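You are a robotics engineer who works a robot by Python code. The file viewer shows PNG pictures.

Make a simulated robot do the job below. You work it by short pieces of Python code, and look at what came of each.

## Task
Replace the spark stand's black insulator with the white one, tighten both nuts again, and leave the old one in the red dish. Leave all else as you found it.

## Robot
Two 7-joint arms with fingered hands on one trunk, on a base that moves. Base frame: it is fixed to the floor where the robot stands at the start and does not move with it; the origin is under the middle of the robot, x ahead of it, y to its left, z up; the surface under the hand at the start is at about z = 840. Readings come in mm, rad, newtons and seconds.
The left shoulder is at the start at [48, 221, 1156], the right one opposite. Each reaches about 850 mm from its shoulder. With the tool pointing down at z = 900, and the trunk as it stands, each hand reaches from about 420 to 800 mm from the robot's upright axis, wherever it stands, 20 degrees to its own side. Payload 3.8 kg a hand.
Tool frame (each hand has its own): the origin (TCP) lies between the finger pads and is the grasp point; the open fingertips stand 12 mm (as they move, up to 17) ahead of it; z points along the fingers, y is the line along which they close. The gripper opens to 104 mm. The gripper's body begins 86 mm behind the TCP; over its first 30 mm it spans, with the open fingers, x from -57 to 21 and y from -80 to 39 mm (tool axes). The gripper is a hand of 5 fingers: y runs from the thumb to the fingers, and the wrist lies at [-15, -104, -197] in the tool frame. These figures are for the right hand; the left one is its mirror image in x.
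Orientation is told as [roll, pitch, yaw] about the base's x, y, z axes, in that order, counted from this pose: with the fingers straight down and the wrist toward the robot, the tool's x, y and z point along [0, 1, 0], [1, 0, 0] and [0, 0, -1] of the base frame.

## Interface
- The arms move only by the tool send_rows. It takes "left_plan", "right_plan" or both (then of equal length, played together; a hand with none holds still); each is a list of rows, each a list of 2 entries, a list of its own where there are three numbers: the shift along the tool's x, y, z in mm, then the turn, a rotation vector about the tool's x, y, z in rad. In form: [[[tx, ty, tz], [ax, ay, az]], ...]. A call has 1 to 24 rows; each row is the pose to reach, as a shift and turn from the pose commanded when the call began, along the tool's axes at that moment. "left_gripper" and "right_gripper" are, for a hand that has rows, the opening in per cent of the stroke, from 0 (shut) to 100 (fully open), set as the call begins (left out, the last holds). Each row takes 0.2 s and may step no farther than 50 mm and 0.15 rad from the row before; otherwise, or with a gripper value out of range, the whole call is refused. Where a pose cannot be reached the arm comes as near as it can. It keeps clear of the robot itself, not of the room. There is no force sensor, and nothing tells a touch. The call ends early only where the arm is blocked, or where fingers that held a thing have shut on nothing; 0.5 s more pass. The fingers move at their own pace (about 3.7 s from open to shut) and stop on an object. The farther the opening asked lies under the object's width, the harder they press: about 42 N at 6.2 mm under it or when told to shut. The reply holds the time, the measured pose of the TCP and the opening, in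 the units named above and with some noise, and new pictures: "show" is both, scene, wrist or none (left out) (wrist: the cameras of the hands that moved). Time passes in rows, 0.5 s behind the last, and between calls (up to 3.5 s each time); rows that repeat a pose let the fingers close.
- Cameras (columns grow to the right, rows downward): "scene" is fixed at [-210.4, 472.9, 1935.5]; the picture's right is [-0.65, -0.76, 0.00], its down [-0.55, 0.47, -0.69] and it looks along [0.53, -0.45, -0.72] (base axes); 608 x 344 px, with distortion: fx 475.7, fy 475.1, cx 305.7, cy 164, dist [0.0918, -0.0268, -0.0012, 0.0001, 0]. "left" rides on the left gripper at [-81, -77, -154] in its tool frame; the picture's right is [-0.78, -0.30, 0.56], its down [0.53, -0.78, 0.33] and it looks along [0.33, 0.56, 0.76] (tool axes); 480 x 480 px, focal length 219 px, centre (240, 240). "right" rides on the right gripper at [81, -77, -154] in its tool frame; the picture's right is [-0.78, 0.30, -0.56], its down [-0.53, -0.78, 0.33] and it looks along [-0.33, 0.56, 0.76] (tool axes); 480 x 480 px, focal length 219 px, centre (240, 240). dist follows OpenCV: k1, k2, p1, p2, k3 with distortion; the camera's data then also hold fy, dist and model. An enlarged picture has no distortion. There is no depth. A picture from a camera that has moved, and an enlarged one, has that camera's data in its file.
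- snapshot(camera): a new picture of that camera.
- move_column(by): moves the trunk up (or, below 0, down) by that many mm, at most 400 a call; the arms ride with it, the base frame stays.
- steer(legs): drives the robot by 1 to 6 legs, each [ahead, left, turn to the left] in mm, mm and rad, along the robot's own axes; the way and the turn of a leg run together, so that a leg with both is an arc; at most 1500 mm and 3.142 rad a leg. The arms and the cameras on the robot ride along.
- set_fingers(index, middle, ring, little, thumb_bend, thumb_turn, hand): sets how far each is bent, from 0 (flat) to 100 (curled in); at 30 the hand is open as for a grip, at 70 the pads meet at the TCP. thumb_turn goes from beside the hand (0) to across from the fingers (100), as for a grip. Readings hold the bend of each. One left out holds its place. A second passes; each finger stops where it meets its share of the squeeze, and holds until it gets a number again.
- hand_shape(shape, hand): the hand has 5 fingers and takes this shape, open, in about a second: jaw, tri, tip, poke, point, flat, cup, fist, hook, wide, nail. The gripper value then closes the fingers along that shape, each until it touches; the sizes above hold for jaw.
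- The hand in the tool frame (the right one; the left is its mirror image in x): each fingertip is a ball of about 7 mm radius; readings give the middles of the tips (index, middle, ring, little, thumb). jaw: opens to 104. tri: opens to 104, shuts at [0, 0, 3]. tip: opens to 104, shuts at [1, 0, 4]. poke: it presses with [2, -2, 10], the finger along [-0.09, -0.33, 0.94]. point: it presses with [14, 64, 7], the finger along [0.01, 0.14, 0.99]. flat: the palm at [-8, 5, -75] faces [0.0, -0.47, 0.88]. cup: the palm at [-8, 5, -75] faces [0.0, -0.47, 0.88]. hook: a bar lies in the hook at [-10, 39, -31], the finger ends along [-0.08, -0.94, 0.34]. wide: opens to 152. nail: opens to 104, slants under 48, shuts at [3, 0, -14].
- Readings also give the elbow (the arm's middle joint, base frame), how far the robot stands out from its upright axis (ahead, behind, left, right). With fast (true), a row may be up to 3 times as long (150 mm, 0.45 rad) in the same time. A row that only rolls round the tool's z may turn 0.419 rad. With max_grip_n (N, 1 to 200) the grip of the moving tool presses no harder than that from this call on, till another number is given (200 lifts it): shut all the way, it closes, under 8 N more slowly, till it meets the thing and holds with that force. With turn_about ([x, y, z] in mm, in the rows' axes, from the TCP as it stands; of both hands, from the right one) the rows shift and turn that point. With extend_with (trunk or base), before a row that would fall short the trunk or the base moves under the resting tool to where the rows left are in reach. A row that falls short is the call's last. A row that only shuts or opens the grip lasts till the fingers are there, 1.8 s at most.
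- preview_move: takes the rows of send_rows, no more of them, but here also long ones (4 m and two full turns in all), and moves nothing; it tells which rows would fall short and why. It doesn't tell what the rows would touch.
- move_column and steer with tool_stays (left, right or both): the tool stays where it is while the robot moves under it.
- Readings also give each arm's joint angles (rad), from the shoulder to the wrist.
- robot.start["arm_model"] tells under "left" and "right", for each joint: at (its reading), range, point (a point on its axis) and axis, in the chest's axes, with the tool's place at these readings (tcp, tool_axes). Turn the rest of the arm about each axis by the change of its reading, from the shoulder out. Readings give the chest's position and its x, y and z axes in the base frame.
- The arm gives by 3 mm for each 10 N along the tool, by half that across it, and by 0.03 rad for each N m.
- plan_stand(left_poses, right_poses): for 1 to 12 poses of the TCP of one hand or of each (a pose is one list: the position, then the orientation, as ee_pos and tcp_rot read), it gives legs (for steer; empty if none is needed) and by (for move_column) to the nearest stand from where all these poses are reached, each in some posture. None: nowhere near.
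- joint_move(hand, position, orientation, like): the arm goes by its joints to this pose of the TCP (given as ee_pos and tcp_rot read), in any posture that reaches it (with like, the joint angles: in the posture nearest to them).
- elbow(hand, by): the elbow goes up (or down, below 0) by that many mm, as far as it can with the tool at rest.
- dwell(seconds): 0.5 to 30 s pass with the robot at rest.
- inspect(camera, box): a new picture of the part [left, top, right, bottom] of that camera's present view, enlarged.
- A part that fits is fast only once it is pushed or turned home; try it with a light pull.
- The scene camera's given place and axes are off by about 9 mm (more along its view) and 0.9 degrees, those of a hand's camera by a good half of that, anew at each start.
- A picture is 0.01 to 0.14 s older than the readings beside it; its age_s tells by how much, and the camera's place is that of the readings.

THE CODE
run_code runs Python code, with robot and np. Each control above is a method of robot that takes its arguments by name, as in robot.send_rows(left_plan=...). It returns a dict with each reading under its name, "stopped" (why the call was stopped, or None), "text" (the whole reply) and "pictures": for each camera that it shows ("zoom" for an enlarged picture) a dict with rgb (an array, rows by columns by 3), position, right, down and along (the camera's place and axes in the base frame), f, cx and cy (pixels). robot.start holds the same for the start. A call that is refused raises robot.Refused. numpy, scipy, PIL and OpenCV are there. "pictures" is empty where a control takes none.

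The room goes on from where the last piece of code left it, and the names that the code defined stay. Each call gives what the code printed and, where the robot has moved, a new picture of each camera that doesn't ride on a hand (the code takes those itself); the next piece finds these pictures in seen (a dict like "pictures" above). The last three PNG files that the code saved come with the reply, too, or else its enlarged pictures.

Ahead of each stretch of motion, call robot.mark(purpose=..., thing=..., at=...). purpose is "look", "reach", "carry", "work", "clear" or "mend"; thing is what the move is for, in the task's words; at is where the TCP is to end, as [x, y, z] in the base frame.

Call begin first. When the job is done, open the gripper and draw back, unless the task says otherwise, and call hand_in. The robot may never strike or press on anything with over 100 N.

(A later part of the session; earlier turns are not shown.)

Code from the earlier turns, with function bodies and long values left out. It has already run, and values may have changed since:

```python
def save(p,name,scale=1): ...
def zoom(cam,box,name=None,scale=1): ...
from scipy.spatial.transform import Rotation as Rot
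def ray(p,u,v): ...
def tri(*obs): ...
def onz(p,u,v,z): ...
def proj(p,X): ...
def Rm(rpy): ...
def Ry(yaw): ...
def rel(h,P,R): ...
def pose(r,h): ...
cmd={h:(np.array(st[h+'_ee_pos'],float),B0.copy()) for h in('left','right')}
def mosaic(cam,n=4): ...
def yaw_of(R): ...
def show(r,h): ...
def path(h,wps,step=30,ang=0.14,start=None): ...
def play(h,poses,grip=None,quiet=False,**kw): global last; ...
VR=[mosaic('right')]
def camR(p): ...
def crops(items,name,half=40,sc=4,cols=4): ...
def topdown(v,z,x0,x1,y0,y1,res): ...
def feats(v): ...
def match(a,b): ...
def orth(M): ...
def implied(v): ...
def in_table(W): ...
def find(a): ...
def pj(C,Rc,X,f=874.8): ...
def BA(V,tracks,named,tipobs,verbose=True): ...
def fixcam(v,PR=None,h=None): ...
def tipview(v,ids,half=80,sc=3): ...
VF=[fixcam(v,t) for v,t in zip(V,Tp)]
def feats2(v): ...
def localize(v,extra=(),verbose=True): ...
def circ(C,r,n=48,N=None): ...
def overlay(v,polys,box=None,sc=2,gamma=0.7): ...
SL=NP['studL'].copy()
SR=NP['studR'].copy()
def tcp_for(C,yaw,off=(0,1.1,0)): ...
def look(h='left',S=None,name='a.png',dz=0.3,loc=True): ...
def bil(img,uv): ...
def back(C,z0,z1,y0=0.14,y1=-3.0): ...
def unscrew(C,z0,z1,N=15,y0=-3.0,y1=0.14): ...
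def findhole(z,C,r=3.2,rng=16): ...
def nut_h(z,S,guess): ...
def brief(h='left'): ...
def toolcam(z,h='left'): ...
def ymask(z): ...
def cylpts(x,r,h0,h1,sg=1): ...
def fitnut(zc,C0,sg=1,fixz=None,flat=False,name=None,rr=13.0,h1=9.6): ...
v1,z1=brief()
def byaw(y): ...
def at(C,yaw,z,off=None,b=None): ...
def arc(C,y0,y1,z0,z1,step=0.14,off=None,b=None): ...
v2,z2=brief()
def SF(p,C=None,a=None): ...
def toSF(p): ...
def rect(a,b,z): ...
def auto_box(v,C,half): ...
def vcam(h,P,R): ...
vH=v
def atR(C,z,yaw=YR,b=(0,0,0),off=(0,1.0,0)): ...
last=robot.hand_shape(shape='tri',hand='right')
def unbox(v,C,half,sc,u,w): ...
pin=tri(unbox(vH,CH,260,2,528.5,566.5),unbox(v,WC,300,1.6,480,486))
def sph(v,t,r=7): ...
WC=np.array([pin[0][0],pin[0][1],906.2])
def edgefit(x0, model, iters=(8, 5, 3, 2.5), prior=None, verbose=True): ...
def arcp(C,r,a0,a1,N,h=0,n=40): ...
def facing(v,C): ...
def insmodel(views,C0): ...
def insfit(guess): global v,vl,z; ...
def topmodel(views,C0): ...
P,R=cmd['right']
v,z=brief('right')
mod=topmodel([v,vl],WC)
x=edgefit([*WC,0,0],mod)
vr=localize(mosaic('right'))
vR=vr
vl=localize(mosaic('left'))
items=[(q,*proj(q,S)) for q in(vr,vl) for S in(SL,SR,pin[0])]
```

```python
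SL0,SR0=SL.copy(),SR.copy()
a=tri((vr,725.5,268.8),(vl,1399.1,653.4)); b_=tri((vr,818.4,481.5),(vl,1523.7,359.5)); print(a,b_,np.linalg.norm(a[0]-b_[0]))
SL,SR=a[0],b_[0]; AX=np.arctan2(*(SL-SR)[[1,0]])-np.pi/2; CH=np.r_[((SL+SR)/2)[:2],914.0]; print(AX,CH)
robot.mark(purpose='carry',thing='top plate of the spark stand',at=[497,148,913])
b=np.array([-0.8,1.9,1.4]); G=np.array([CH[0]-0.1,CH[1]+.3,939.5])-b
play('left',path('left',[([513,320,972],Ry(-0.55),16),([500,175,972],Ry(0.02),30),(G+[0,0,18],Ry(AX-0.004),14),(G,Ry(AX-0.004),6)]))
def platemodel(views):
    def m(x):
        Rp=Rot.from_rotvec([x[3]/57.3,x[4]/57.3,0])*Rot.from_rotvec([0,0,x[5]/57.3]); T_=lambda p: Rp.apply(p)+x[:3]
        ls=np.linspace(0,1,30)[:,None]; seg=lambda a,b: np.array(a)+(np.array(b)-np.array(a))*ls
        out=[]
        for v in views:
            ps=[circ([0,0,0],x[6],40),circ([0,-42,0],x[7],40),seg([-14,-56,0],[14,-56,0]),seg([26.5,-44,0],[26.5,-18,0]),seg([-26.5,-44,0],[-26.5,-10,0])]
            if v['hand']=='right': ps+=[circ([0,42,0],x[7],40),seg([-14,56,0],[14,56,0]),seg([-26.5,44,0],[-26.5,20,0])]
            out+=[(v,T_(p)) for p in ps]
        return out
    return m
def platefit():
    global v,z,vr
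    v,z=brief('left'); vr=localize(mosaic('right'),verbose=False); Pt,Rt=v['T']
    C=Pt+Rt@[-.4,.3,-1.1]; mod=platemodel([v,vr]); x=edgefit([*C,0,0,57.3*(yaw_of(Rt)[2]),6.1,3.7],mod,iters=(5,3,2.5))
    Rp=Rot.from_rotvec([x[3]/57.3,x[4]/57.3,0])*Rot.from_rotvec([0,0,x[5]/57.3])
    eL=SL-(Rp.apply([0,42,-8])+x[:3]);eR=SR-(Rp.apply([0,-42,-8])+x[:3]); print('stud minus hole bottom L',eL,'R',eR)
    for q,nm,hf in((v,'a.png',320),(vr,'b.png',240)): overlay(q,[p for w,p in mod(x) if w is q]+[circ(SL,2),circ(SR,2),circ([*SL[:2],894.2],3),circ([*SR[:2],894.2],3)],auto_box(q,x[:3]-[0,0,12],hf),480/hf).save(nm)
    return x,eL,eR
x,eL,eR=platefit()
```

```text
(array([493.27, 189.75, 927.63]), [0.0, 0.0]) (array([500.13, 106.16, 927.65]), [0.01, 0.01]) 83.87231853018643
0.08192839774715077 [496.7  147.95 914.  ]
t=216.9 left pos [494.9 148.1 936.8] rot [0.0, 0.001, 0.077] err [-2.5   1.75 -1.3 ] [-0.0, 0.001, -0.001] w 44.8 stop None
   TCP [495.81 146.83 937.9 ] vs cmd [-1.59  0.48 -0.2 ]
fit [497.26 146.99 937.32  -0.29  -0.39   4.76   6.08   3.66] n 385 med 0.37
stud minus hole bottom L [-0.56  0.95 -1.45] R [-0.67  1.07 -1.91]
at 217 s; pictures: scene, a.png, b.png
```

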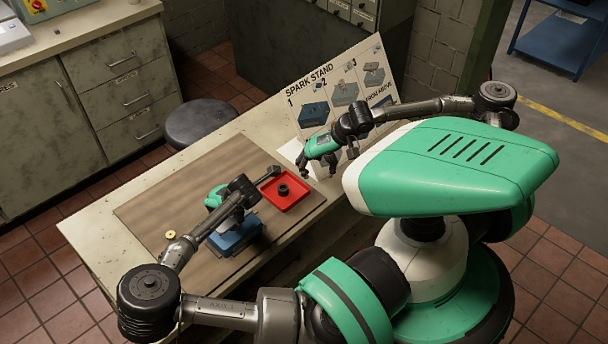

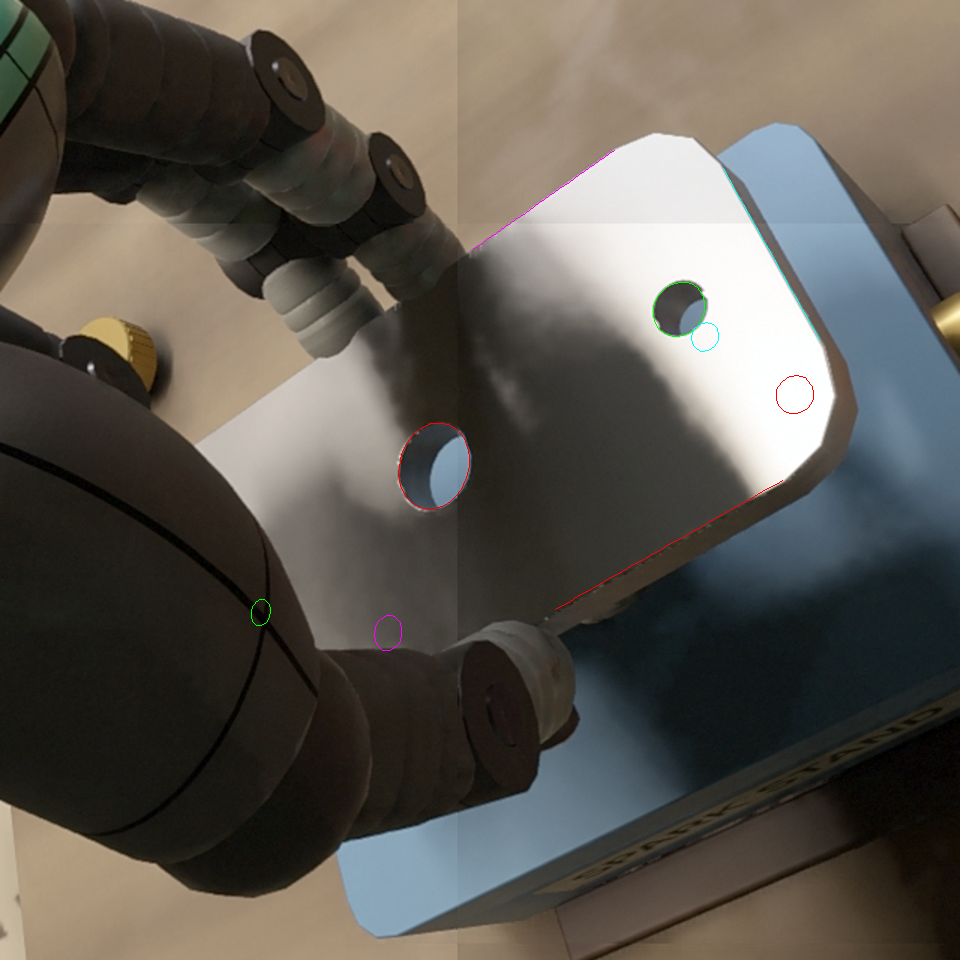

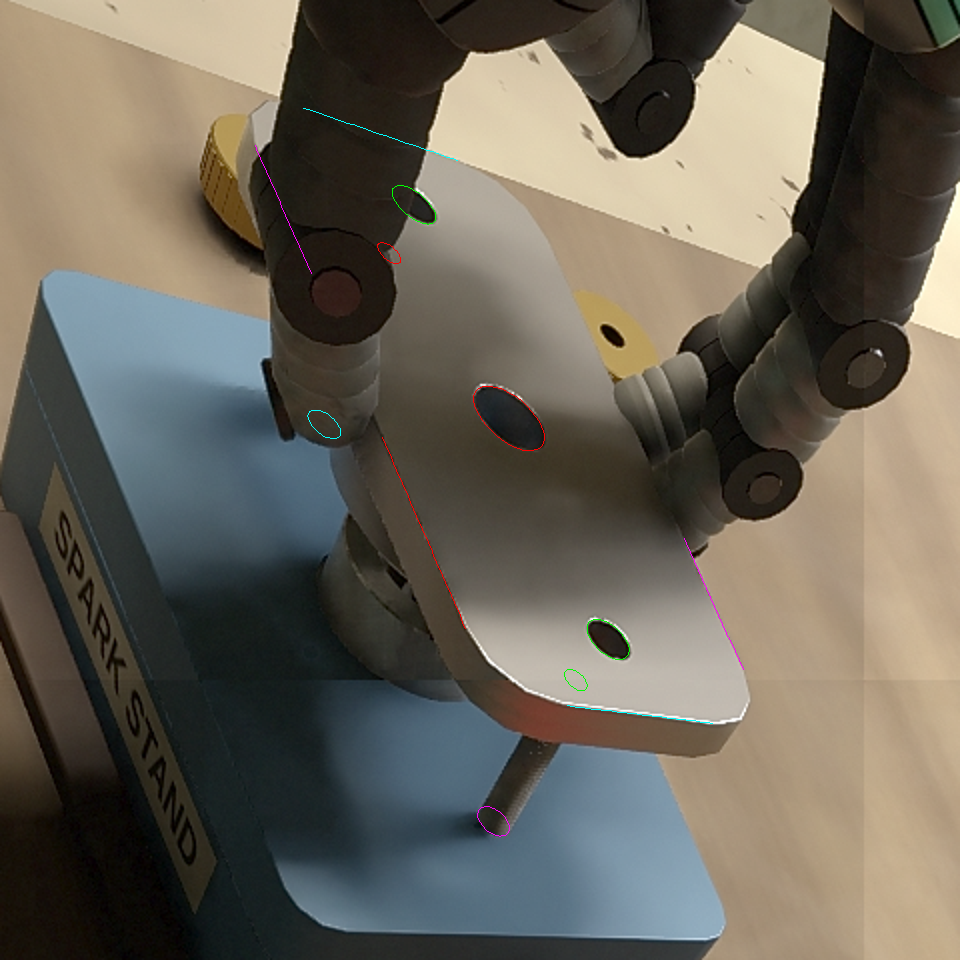

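```python
P,R=cmd['left']
play('left',[(P+[-.5,1.0,-.5],R)]+path('left',[(P+[-.5,1.0,-12],R,2.4)],start=(P+[-.5,1.0,-.5],R)))
def platefit(g=(-.0,1.4,.6)):
    global v,z,vr
    v,z=brief('left'); vr=localize(mosaic('right'),verbose=False); Pt,Rt=v['T']
    C=Pt+Rt@np.array(g); mod=platemodel([v,vr]); x=edgefit([*C,0,0,57.3*(yaw_of(Rt)[2]),6.1,3.7],mod,iters=(5,3,2.5))
    Rp=Rot.from_rotvec([x[3]/57.3,x[4]/57.3,0])*Rot.from_rotvec([0,0,x[5]/57.3])
    eL=SL-(Rp.apply([0,42,-8])+x[:3]);eR=SR-(Rp.apply([0,-42,-8])+x[:3]); print('stud minus hole bottom L',eL,'R',eR)
    for q,nm,hf in((v,'a.png',320),(vr,'b.png',240)): overlay(q,[p for w,p in mod(x) if w is q]+[circ(SL,2),circ(SR,2),circ([*SR[:2],894.2],3)],auto_box(q,x[:3]-[0,0,12],hf),480/hf).save(nm)
    return x,eL,eR
x,eL,eR=platefit()
```

```text
t=218.6 left pos [496.1 148.3 925.2] rot [0.0, 0.001, 0.077] err [-0.8   0.95 -0.9 ] [-0.0, 0.001, -0.001] w 44.6 stop None
   TCP [496.82 148.49 926.1 ] vs cmd [-0.08  1.14  0.  ]
fit [497.87 148.82 925.65   1.34  -0.31   4.62   6.03   3.71] n 376 med 0.3
stud minus hole bottom L [-1.26 -1.11  9.02] R [-1.17 -1.   10.96]
at 219 s; pictures: scene, a.png, b.png
```

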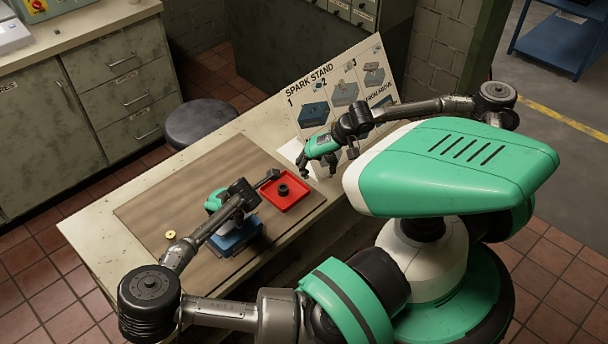

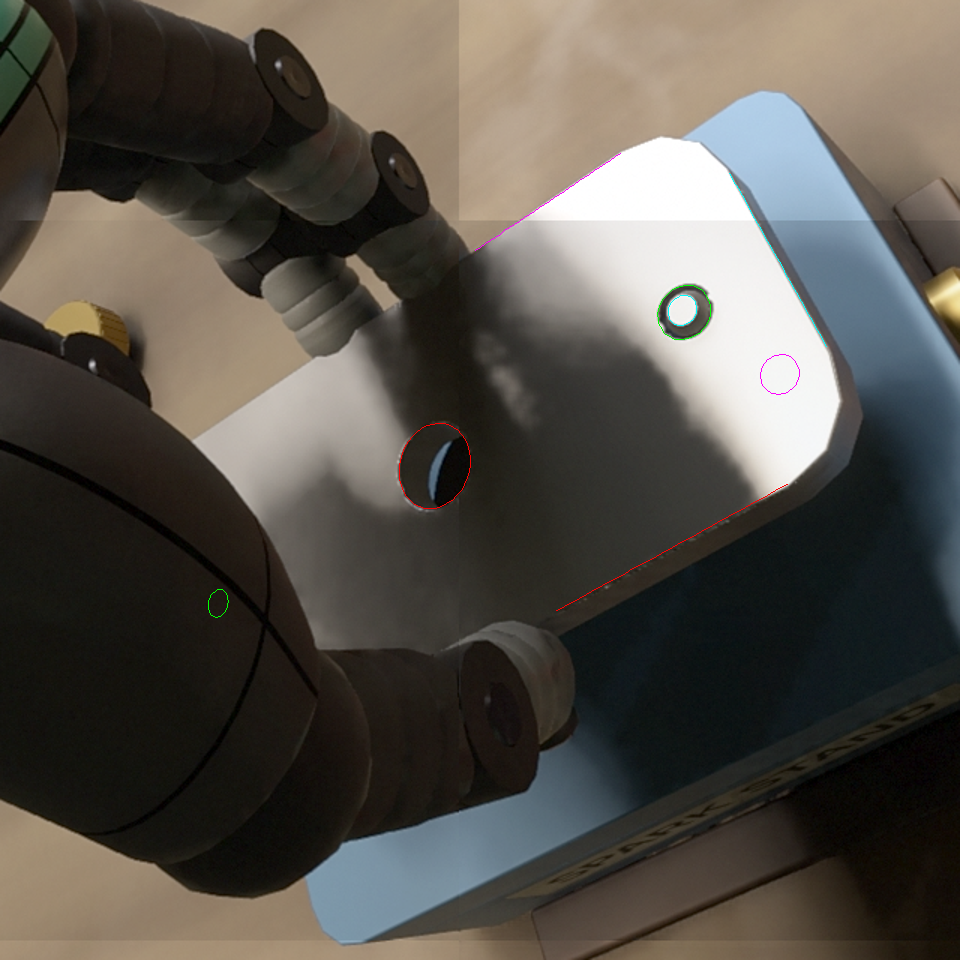

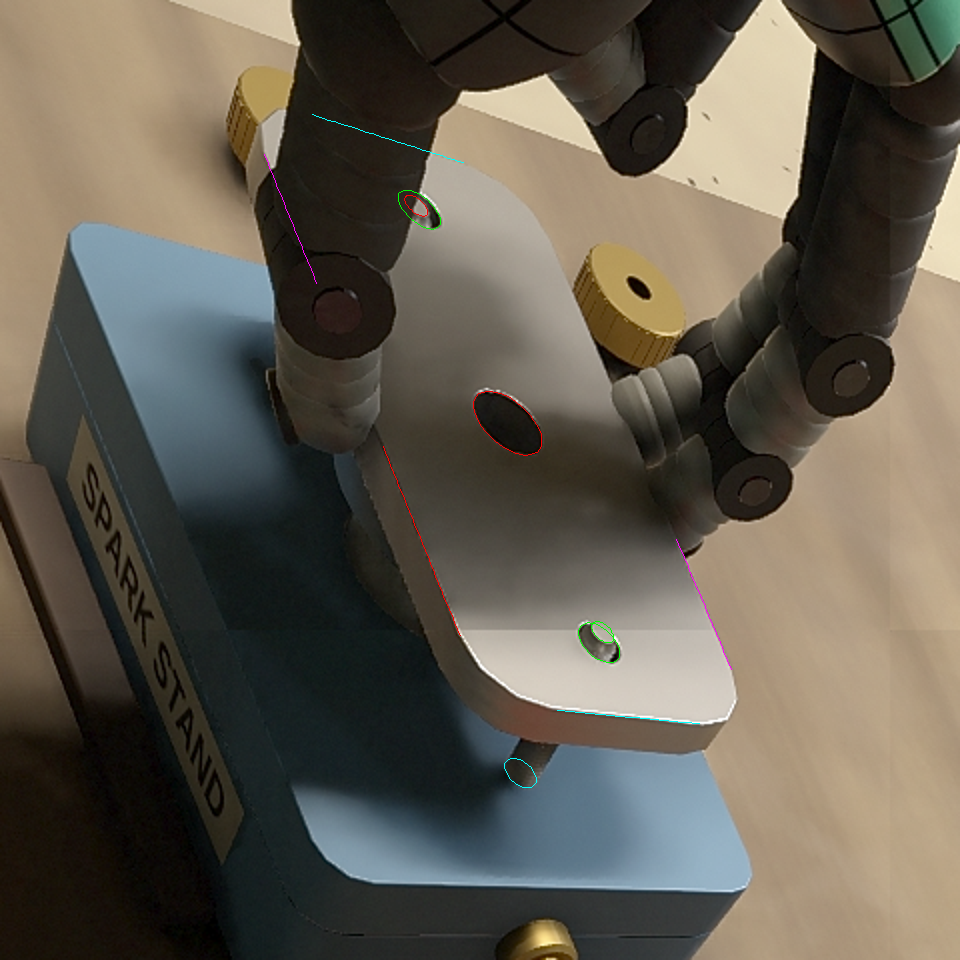

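```python
P,R=cmd['left']; d=np.array([-.9,-.9,0])
play('left',[(P+d+[0,0,-.7],R)]+path('left',[(P+d+[0,0,-12.3],R,2.0)],start=(P+d+[0,0,-.7],R)))
x,eL,eR=platefit()
```

```text
t=220.5 left pos [495.6 146.8 912.7] rot [0.0, 0.0, 0.077] err [-0.4   0.35 -1.1 ] [0.0, 0.0, -0.001] w 44.7 stop None
   TCP [495.76 147.2  913.81] vs cmd [-0.24  0.75  0.01]
fit [496.76 147.41 913.75  -0.07  -0.68   3.98   5.98   3.73] n 378 med 0.3
stud minus hole bottom L [-0.68  0.45 21.97] R [ 0.36  0.65 21.82]
at 221 s; pictures: scene, a.png, b.png
```

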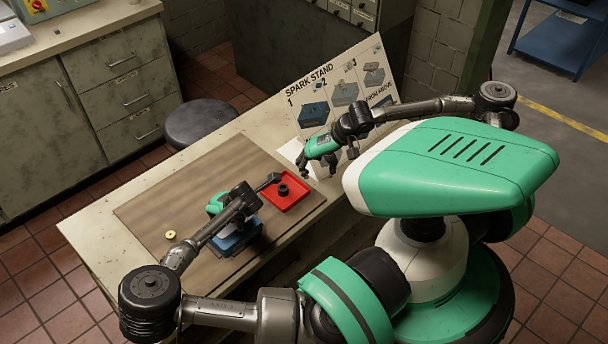

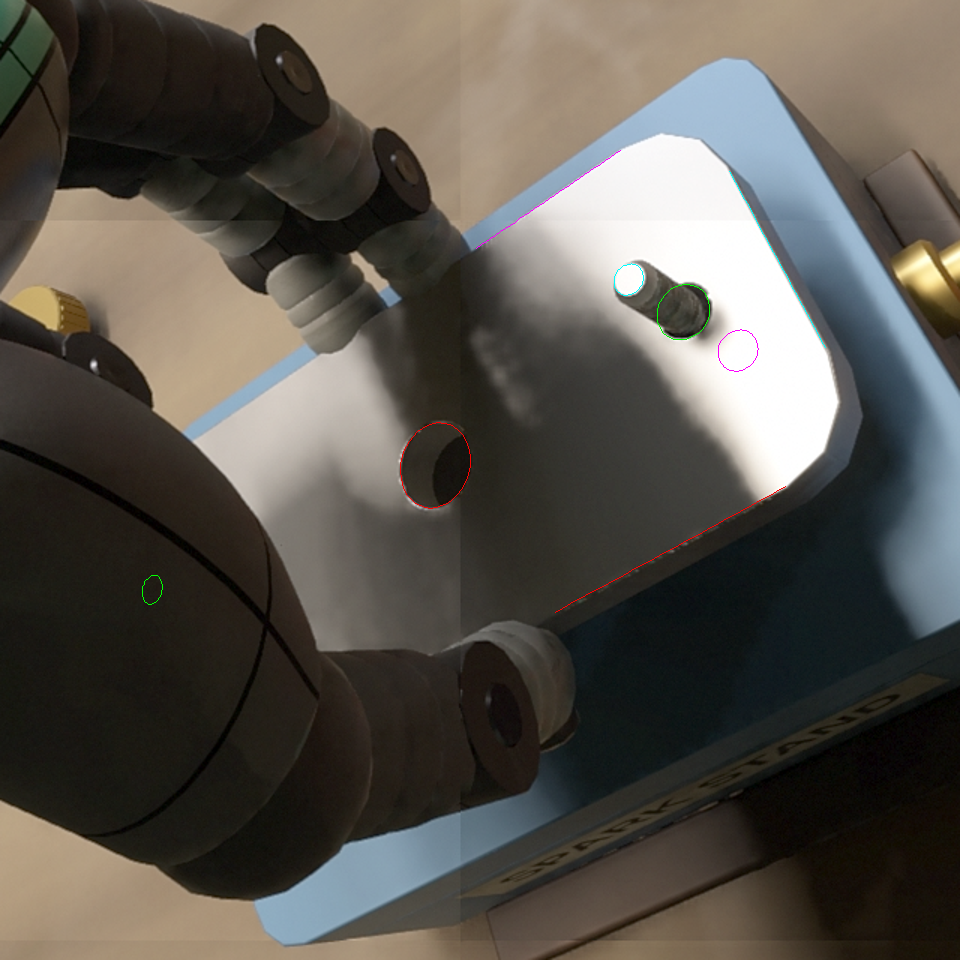

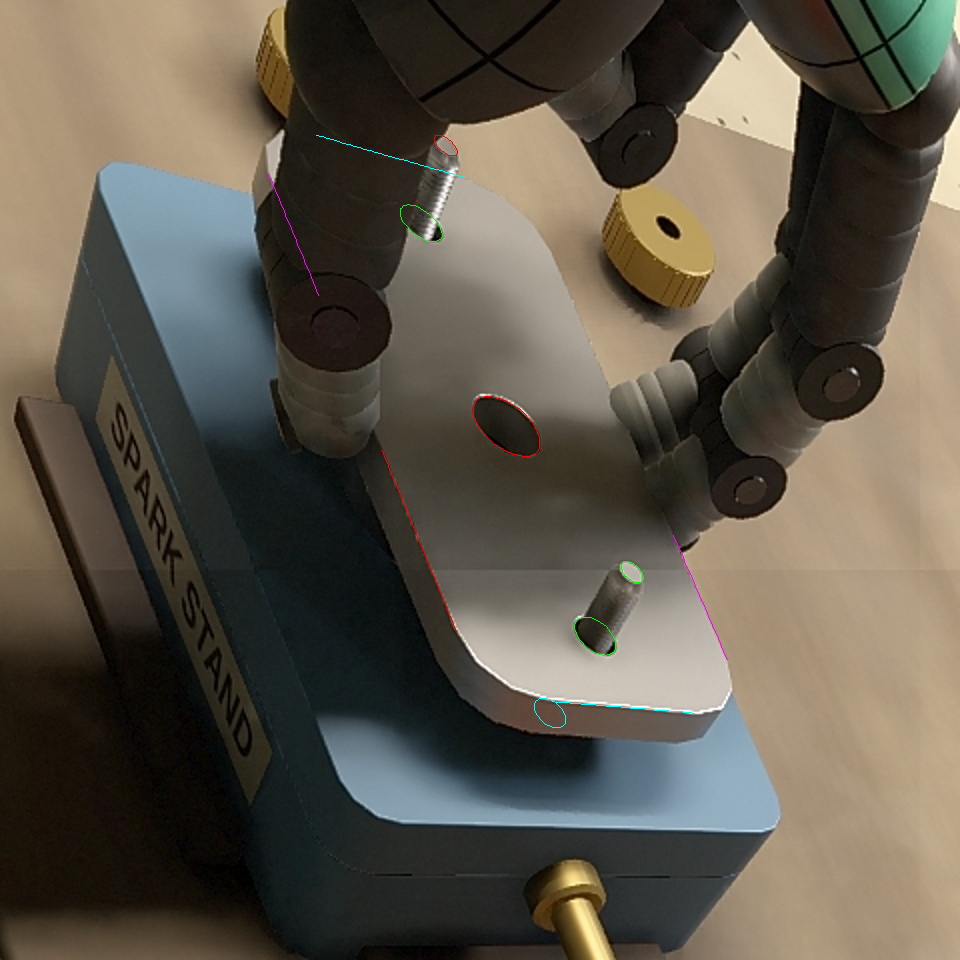

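```python
NUT=[]
for zz,g in((z1,[600,280,868.5]),(z2,[520,293,868.5])):
    uv,s=findhole(zz,np.array(g,float),rng=24); g=onz(zz,*uv,868.5); uv2,s2=findhole(vR,g,rng=6); t_=tri((zz,*uv),(vR,*uv2)); print(g,t_,s,s2); NUT.append(t_[0])
robot.mark(purpose='clear',thing='top plate of the spark stand',at=[497,148,950])
P,R=cmd['left']; P=P+[0,.3,-.4]; R=Ry(AX+0.003)
play('left',[(P,R)]*3+path('left',[(P+[0,0,12],R,6),(P+[0,0,38],R,13)]),grip=62)
vr=localize(mosaic('right'),verbose=False); v,z=brief('left')
mod=platemodel([v,vr]); x=edgefit([*CH,0,0,4.5,6.0,3.7],mod,iters=(5,3,2.5)); xP=x
overlay(vr,[p for w,p in mod(x) if w is vr]+[circ(SL,2),circ(SR,2)],auto_box(vr,CH,240),2).save('b.png')
robot.mark(purpose='reach',thing='left nut',at=[float(NUT[0][0]),float(NUT[0][1]),867])
bN=np.array([0,0.7,0.7]); YN=0.0
play('left',path('left',[([520,185,962],Ry(YN),22),([588,267,935],Ry(YN),30),(*at(NUT[0],YN,900,b=bN,off=(0,1.2,0)),20),(*at(NUT[0],YN,884,b=bN,off=(0,1.2,0)),8)]),grip=37)
v,z=look('left',NUT[0],dz=0)
```

```text
[601.49 280.19 868.5 ] (array([601.21, 280.28, 868.04]), [0.49, 0.49]) 0.6000000000000001 0.6000000000000001
[521.81 294.84 868.5 ] (array([521.63, 294.9 , 868.08]), [0.37, 0.37]) 0.6000000000000001 0.6000000000000001
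t=222.4 left pos [495.9 148.3 949.9] rot [-0.001, 0.001, 0.085] err [-0.1   1.55 -1.5 ] [-0.001, 0.001, 0.0] w 65.2 stop None
   TCP [495.42 148.28 950.53] vs cmd [-0.58  1.52 -0.87]
fit [496.76 147.58 913.61  -0.05  -0.79   4.04   6.01   3.72] n 401 med 0.27
t=225.1 left pos [596.7 279.7 881.9] rot [0.001, 0.003, 0.004] err [-3.31  0.12 -1.4 ] [0.001, 0.003, 0.004] w 38.4 stop None
loc n 137 med 0.1 TCP [597.3  278.73 883.02] sd [0.05 0.07 0.06] vs cmd [-2.71 -0.85 -0.28] vs read [-0.04 -1.05  0.37] rot vs cmd mrad [3.3  4.53 4.67]
stud in tool [ 1.48  3.98 14.97]
[[-8.8, 26.1, 4.0], [8.6, 25.8, 4.1], [24.7, -7.7, -55.6], [35.8, -8.0, -61.7], [0.4, -26.9, 3.4]]
at 225 s; pictures: scene, b.png, a.png
```

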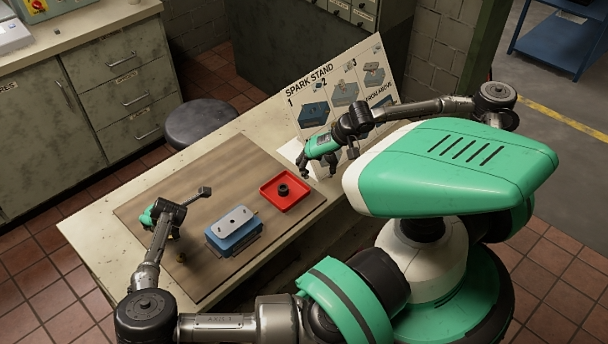

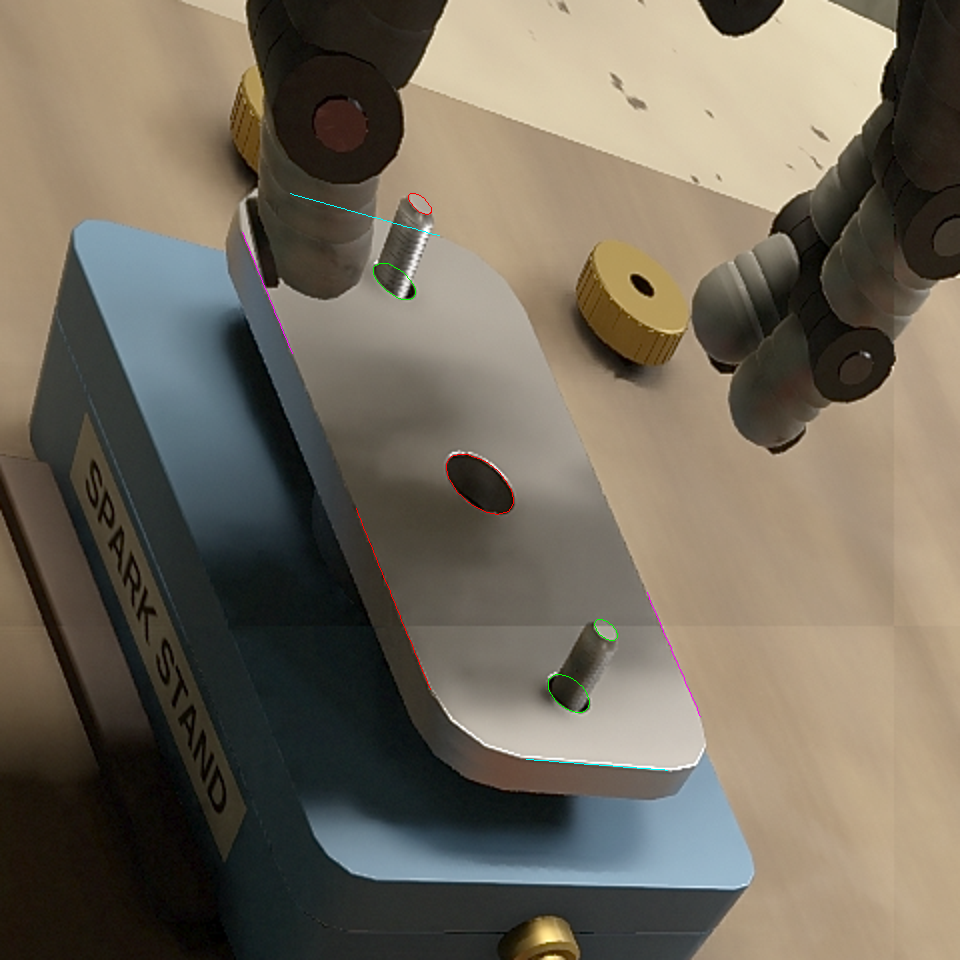

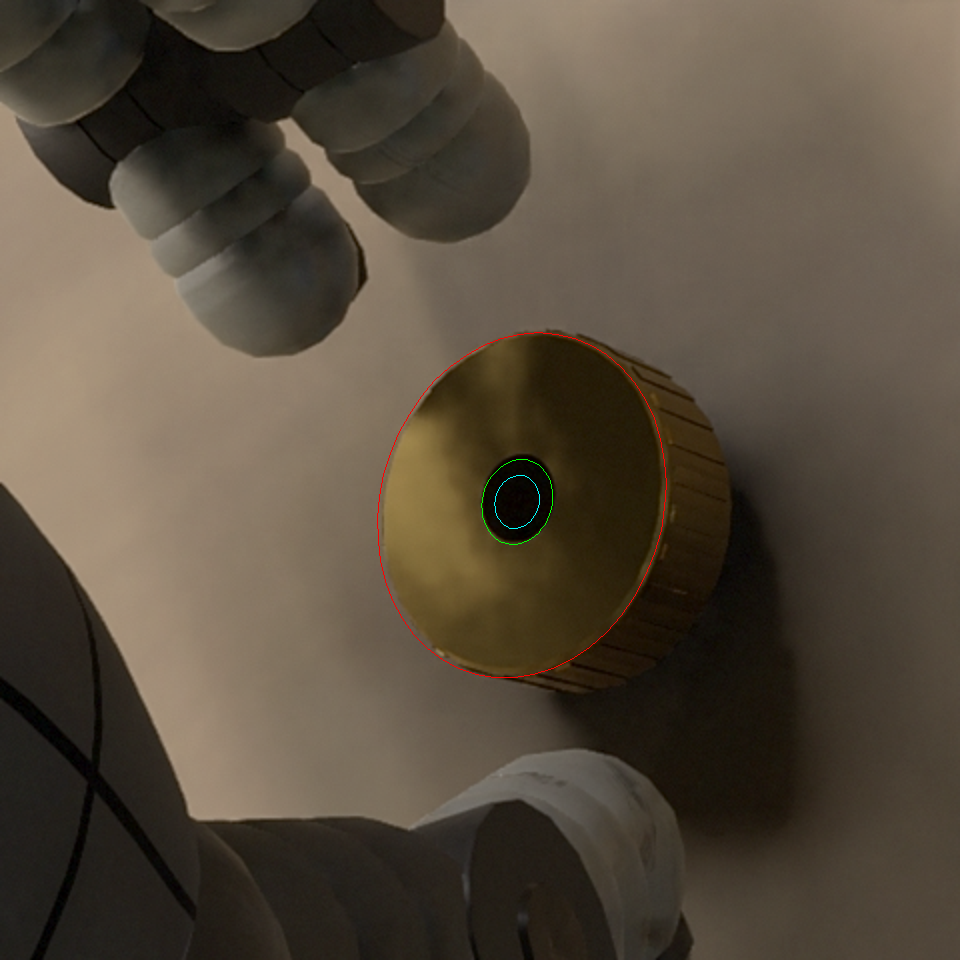

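```python
def picknut(N,zt=866.1):
    global v,z
    b=v['T'][0]-cmd['left'][0]; tgt=at(N,YN,zt,b=np.zeros(3),off=(0,1.1,0))
    play('left',path('left',[(tgt[0]-b*.85+[0,0,8],tgt[1],5),(tgt[0]-b*.85+[0,0,.4],tgt[1],4)]))
    v,z=brief(); e=tgt[0]-v['T'][0]; print('e',e)
    P,R=cmd['left']; P=P+np.clip(e,-2,2)*.75
    play('left',[(P,R)]*6,grip=14,max_grip_n=15)
    v,z=brief(); za=z; print(last['left_fingertips'])
    return za
def nutmodel(views,C0):
    def m(x):
        out=[]
        for v in views:
            f=facing(v,C0)
            out+=[(v,arcp(x[:3],3.25,0,6.28,x[3:5],0,50)),(v,arcp(x[:3],x[5],f+1.6,f+4.7,x[3:5],-.2,60)),(v,arcp(x[:3],x[6],f-1.4,f+1.4,x[3:5],-x[7],60))]
        return out
    return m
def nutfit(g=(0,1,-2.2),S=None,C=None,useR=True):
    global v,z,vr
    v,z=brief('left'); vr=localize(mosaic('right'),verbose=False); Pt,Rt=v['T']
    C=Pt+Rt@np.array(g) if C is None else np.array(C,float)
    u,w=proj(vr,C)/4; zr=fixcam(zoom('right',[int(u)-40,max(0,int(w)-35),int(u)+40,max(0,int(w)-35)+80]),vr['T'],'right')
    uv,s=findhole(z,C,rng=22); C=onz(z,*uv,C[2])
    mod=nutmodel([z,zr] if useR else [z],C); x=edgefit([*C,0,0,12.75,13.0,9.6],mod,iters=(6,4,2.5),prior=[9,9,2,9,9,.05,.05,.1])
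    bot=arcp(x[:3],0,0,0,x[3:5],-14,1)[0]; print('top',x[:3],'bottom',bot,'in tool',Rt.T@(x[:3]-Pt),'stud-bottom',None if S is None else S-bot)
    for q,nm in((z,'a.png'),(zr,'b.png')): overlay(q,[p for w,p in nutmodel([q],C)(x)]+([circ(S,2)] if S is not None else [])).save(nm)
    return x,bot
za=picknut(NUT[0])
robot.mark(purpose='carry',thing='left nut',at=[493,190,931])
P,R=cmd['left']
play('left',path('left',[(P+[0,0,12],R,6),(P+[-6,-5,50],R,14)]))
x,bot=nutfit(); save(za,'c.png',2)
```

```text
t=226.3 left pos [601.1 281.8 864.9] rot [0.001, 0.001, 0.004] err [-1.31  0.81 -1.84] [0.001, 0.001, 0.004] w 38.4 stop None
   TCP [600.95 281.44 866.31] vs cmd [-1.46  0.45 -0.43]
e [-0.84 -1.17 -0.21]
t=228.0 left pos [600.8 281.2 866.7] rot [0.001, 0.001, 0.004] err [-0.98  1.08  0.12] [0.001, 0.001, 0.004] w 20.6 stop None
   TCP [600.34 281.14 866.91] vs cmd [-1.43  1.02  0.33]
[[-8.5, 17.5, 4.2], [9.5, 15.8, 2.9], [24.5, -6.5, -62.7], [36.3, -7.6, -67.2], [-0.1, -16.4, 1.6]]
t=229.6 left pos [595.4 276.6 914.6] rot [0.002, 0.002, -0.001] err [-0.38  1.48 -1.98] [0.002, 0.002, -0.001] w 20.9 stop None
   TCP [595.   276.43 915.77] vs cmd [-0.78  1.31 -0.81]
fit [597.14 275.9  916.99  -0.2    0.64  12.66  12.98   9.58] n 282 med 0.26
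top [597.14 275.9  916.99] bottom [596.98 275.85 902.99] in tool [-0.52  2.13 -1.23] stud-bottom None
at 230 s; pictures: scene, a.png, b.png, c.png
```

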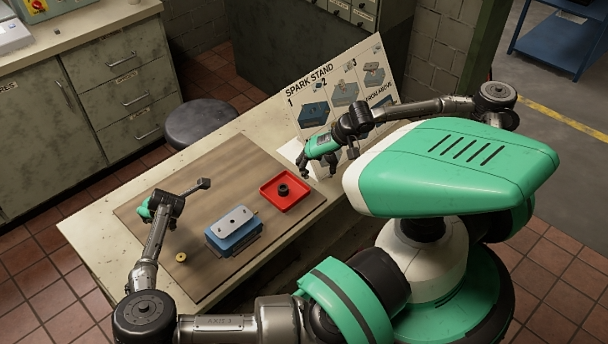

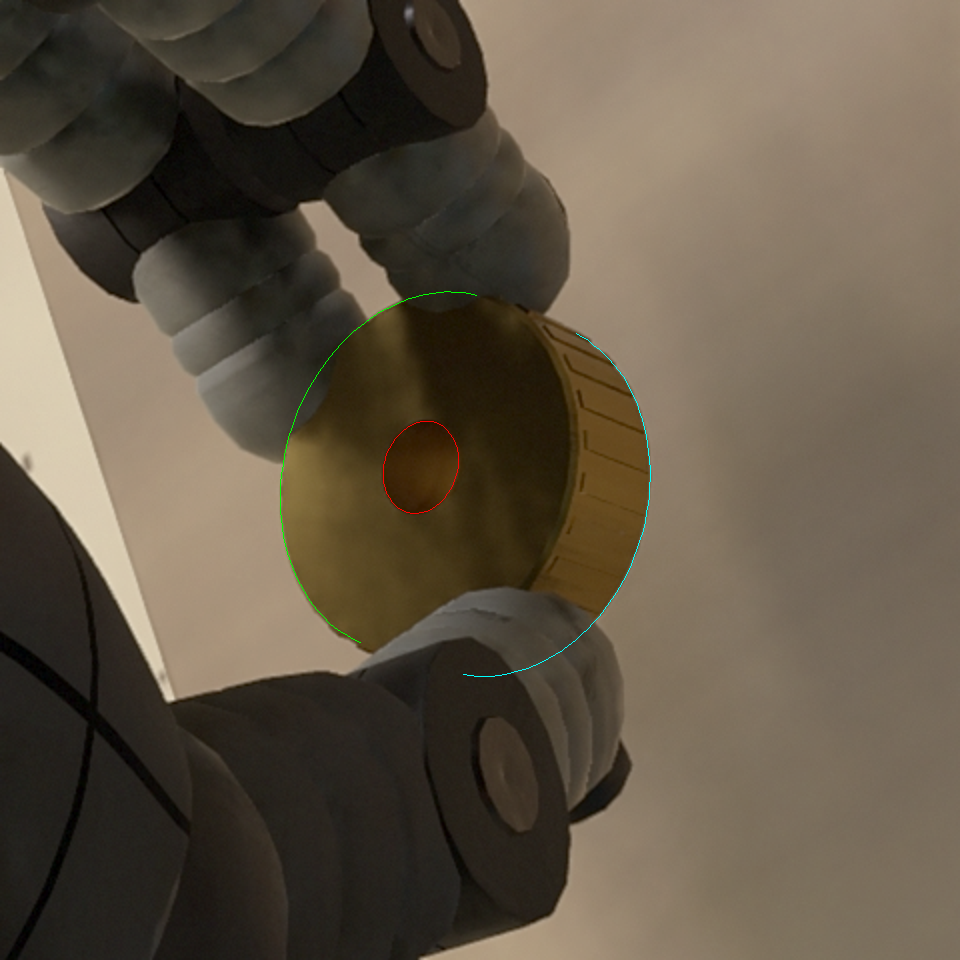

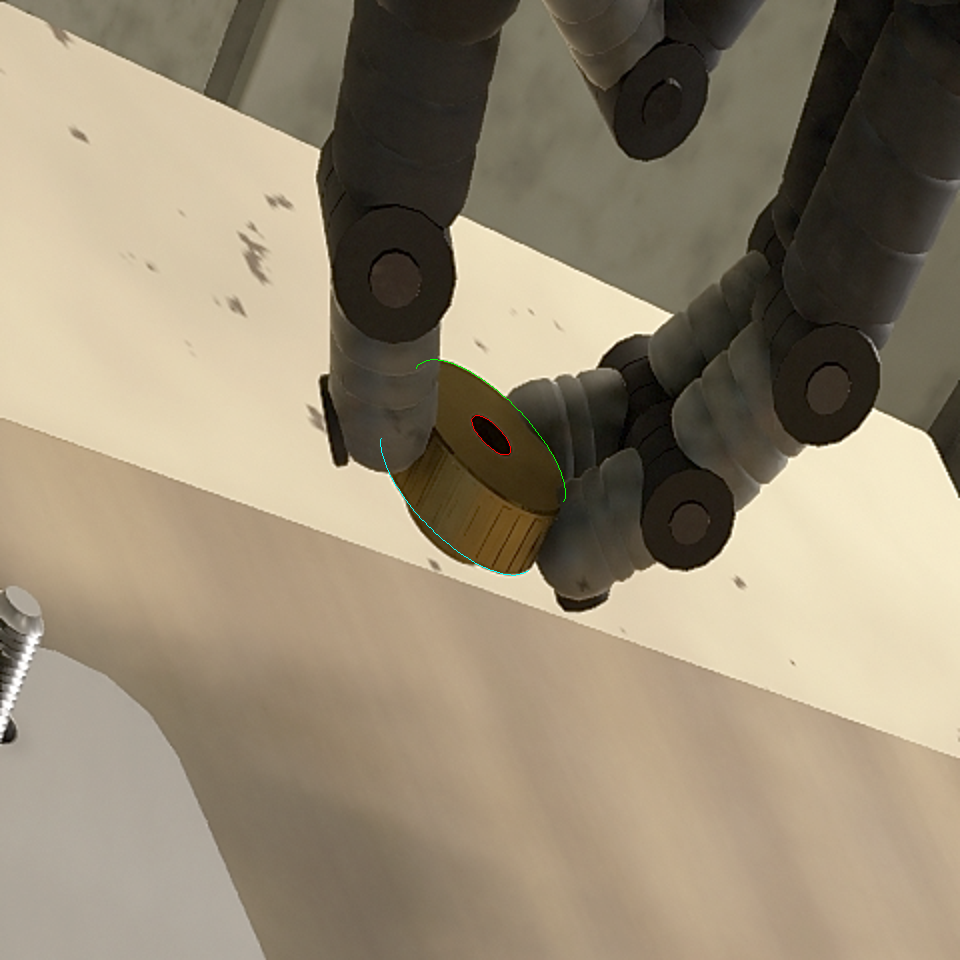

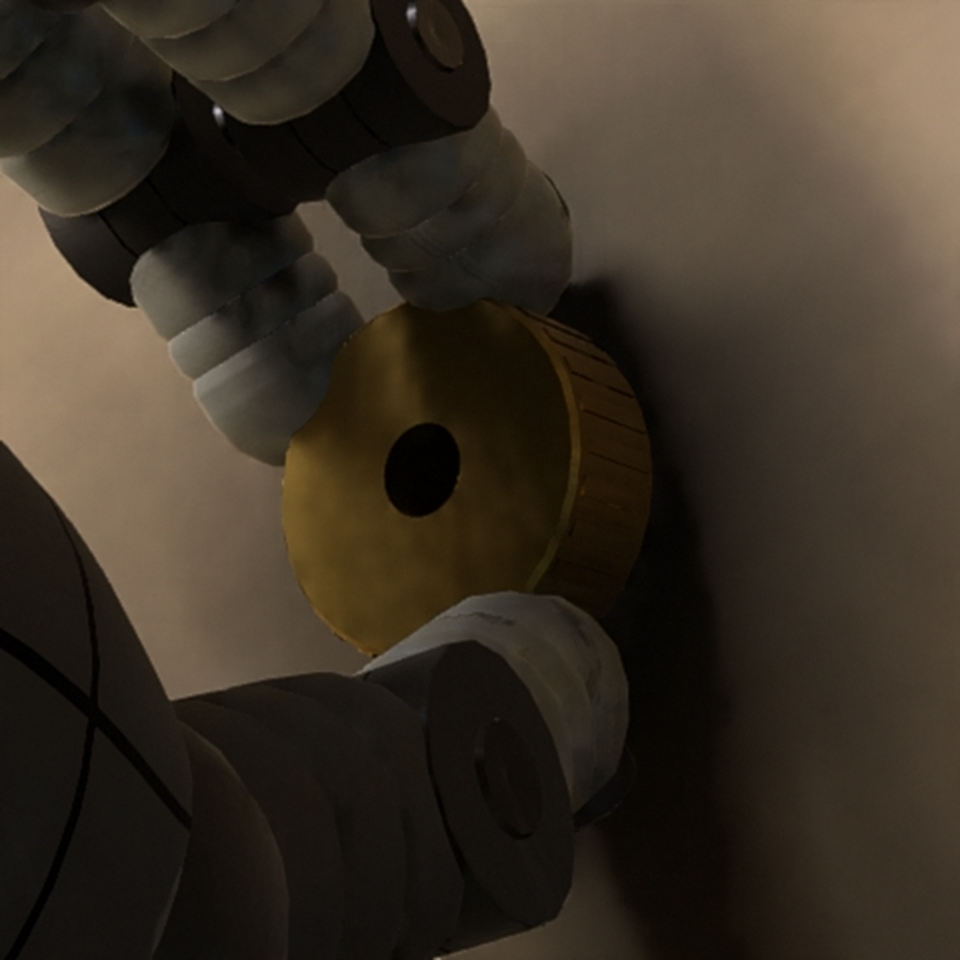

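```python
offN=(-0.5,2.0,0); bN=np.array([0.3,1.3,0]); Y0=0.2
play('left',path('left',[([560,250,958],Ry(0.1),28),([505,200,966],Ry(Y0),28),(*at(SL,Y0,956,b=bN,off=offN),10),(*at(SL,Y0,944.5,b=bN,off=offN),4)]))
x,bot=nutfit((-.5,2.1,-1.2),SL)
```

```text
t=232.4 left pos [490.1 188.8 943.1] rot [0.002, -0.002, 0.201] err [-0.81  0.26 -1.4 ] [0.002, -0.002, 0.001] w 20.5 stop None
   TCP [489.15 188.74 943.86] vs cmd [-1.76  0.2  -0.64]
fit [491.31 188.47 944.52   2.62   1.34  12.79  12.99   9.62] n 257 med 0.39
top [491.31 188.47 944.52] bottom [490.98 189.11 930.54] in tool [-0.69  2.06 -0.66] stud-bottom [ 2.29  0.64 -2.91]
at 232 s; pictures: scene, a.png, b.png
```

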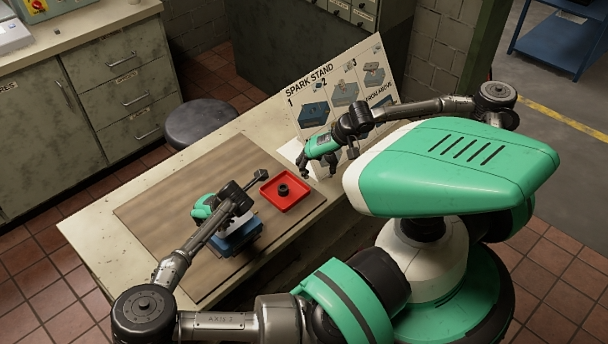

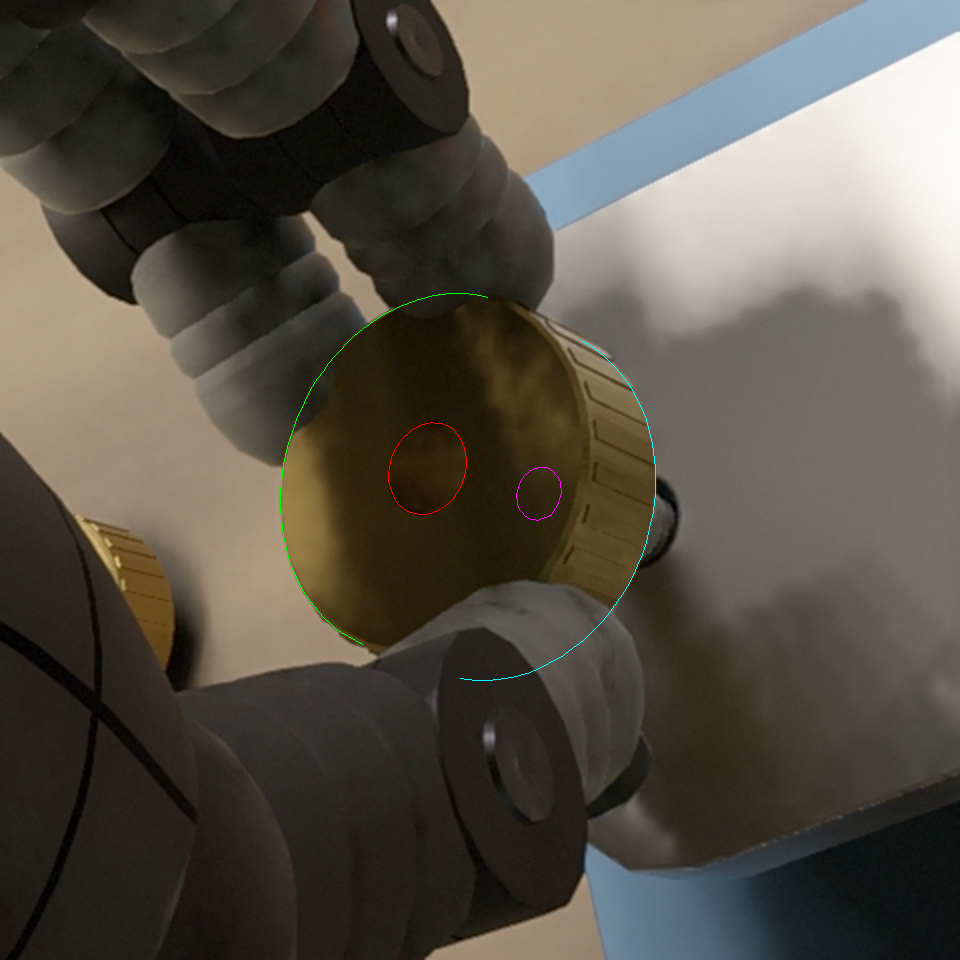

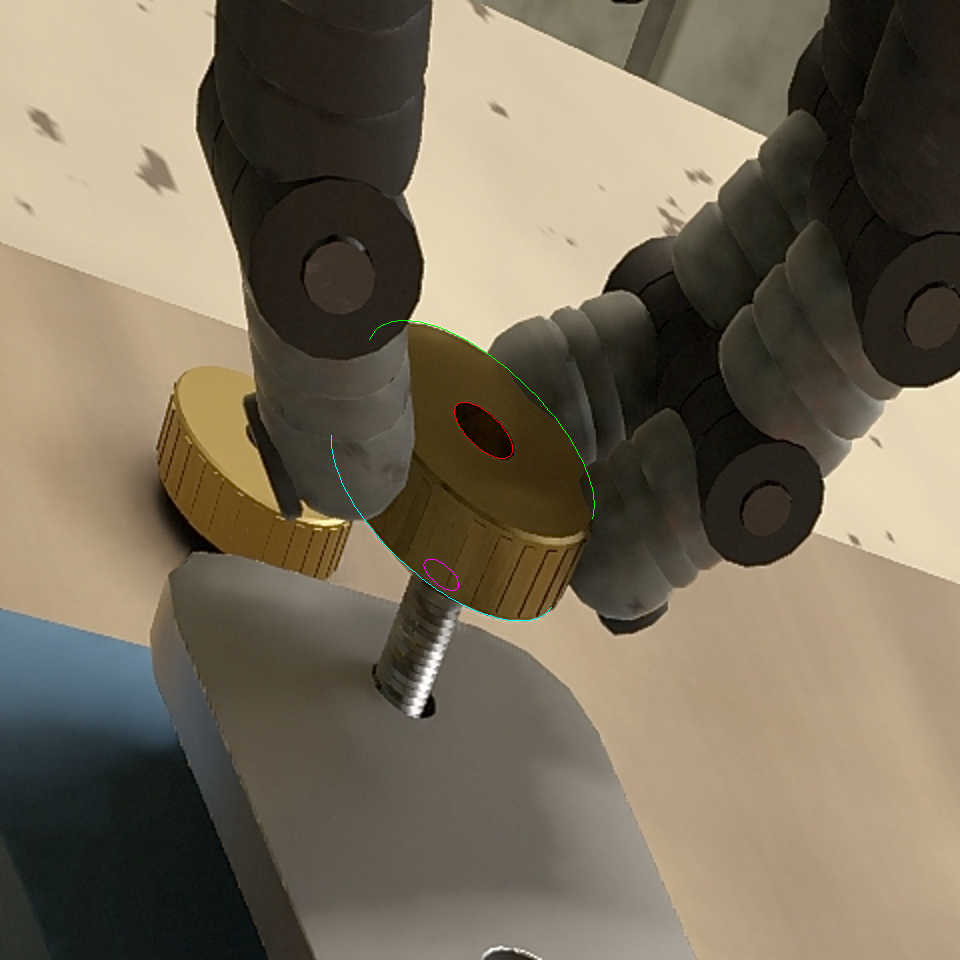

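```python
P,R=cmd['left']
play('left',path('left',[(P+[2.1,0.7,-2.3],R,1.7)]))
x,bot=nutfit((-.7,2.1,-.7),SL)
```

```text
t=233.0 left pos [492.  190.4 940.4] rot [0.002, -0.002, 0.201] err [-1.01  1.16 -1.8 ] [0.002, -0.002, 0.001] w 20.4 stop None
   TCP [491.8  190.09 941.73] vs cmd [-1.2   0.84 -0.47]
fit [493.89 189.94 942.74   2.28   1.01  12.74  12.96   9.6 ] n 257 med 0.33
top [493.89 189.94 942.74] bottom [493.64 190.5  928.76] in tool [-0.55  2.01 -1.01] stud-bottom [-0.38 -0.75 -1.12]
at 233 s; pictures: scene, a.png, b.png
```

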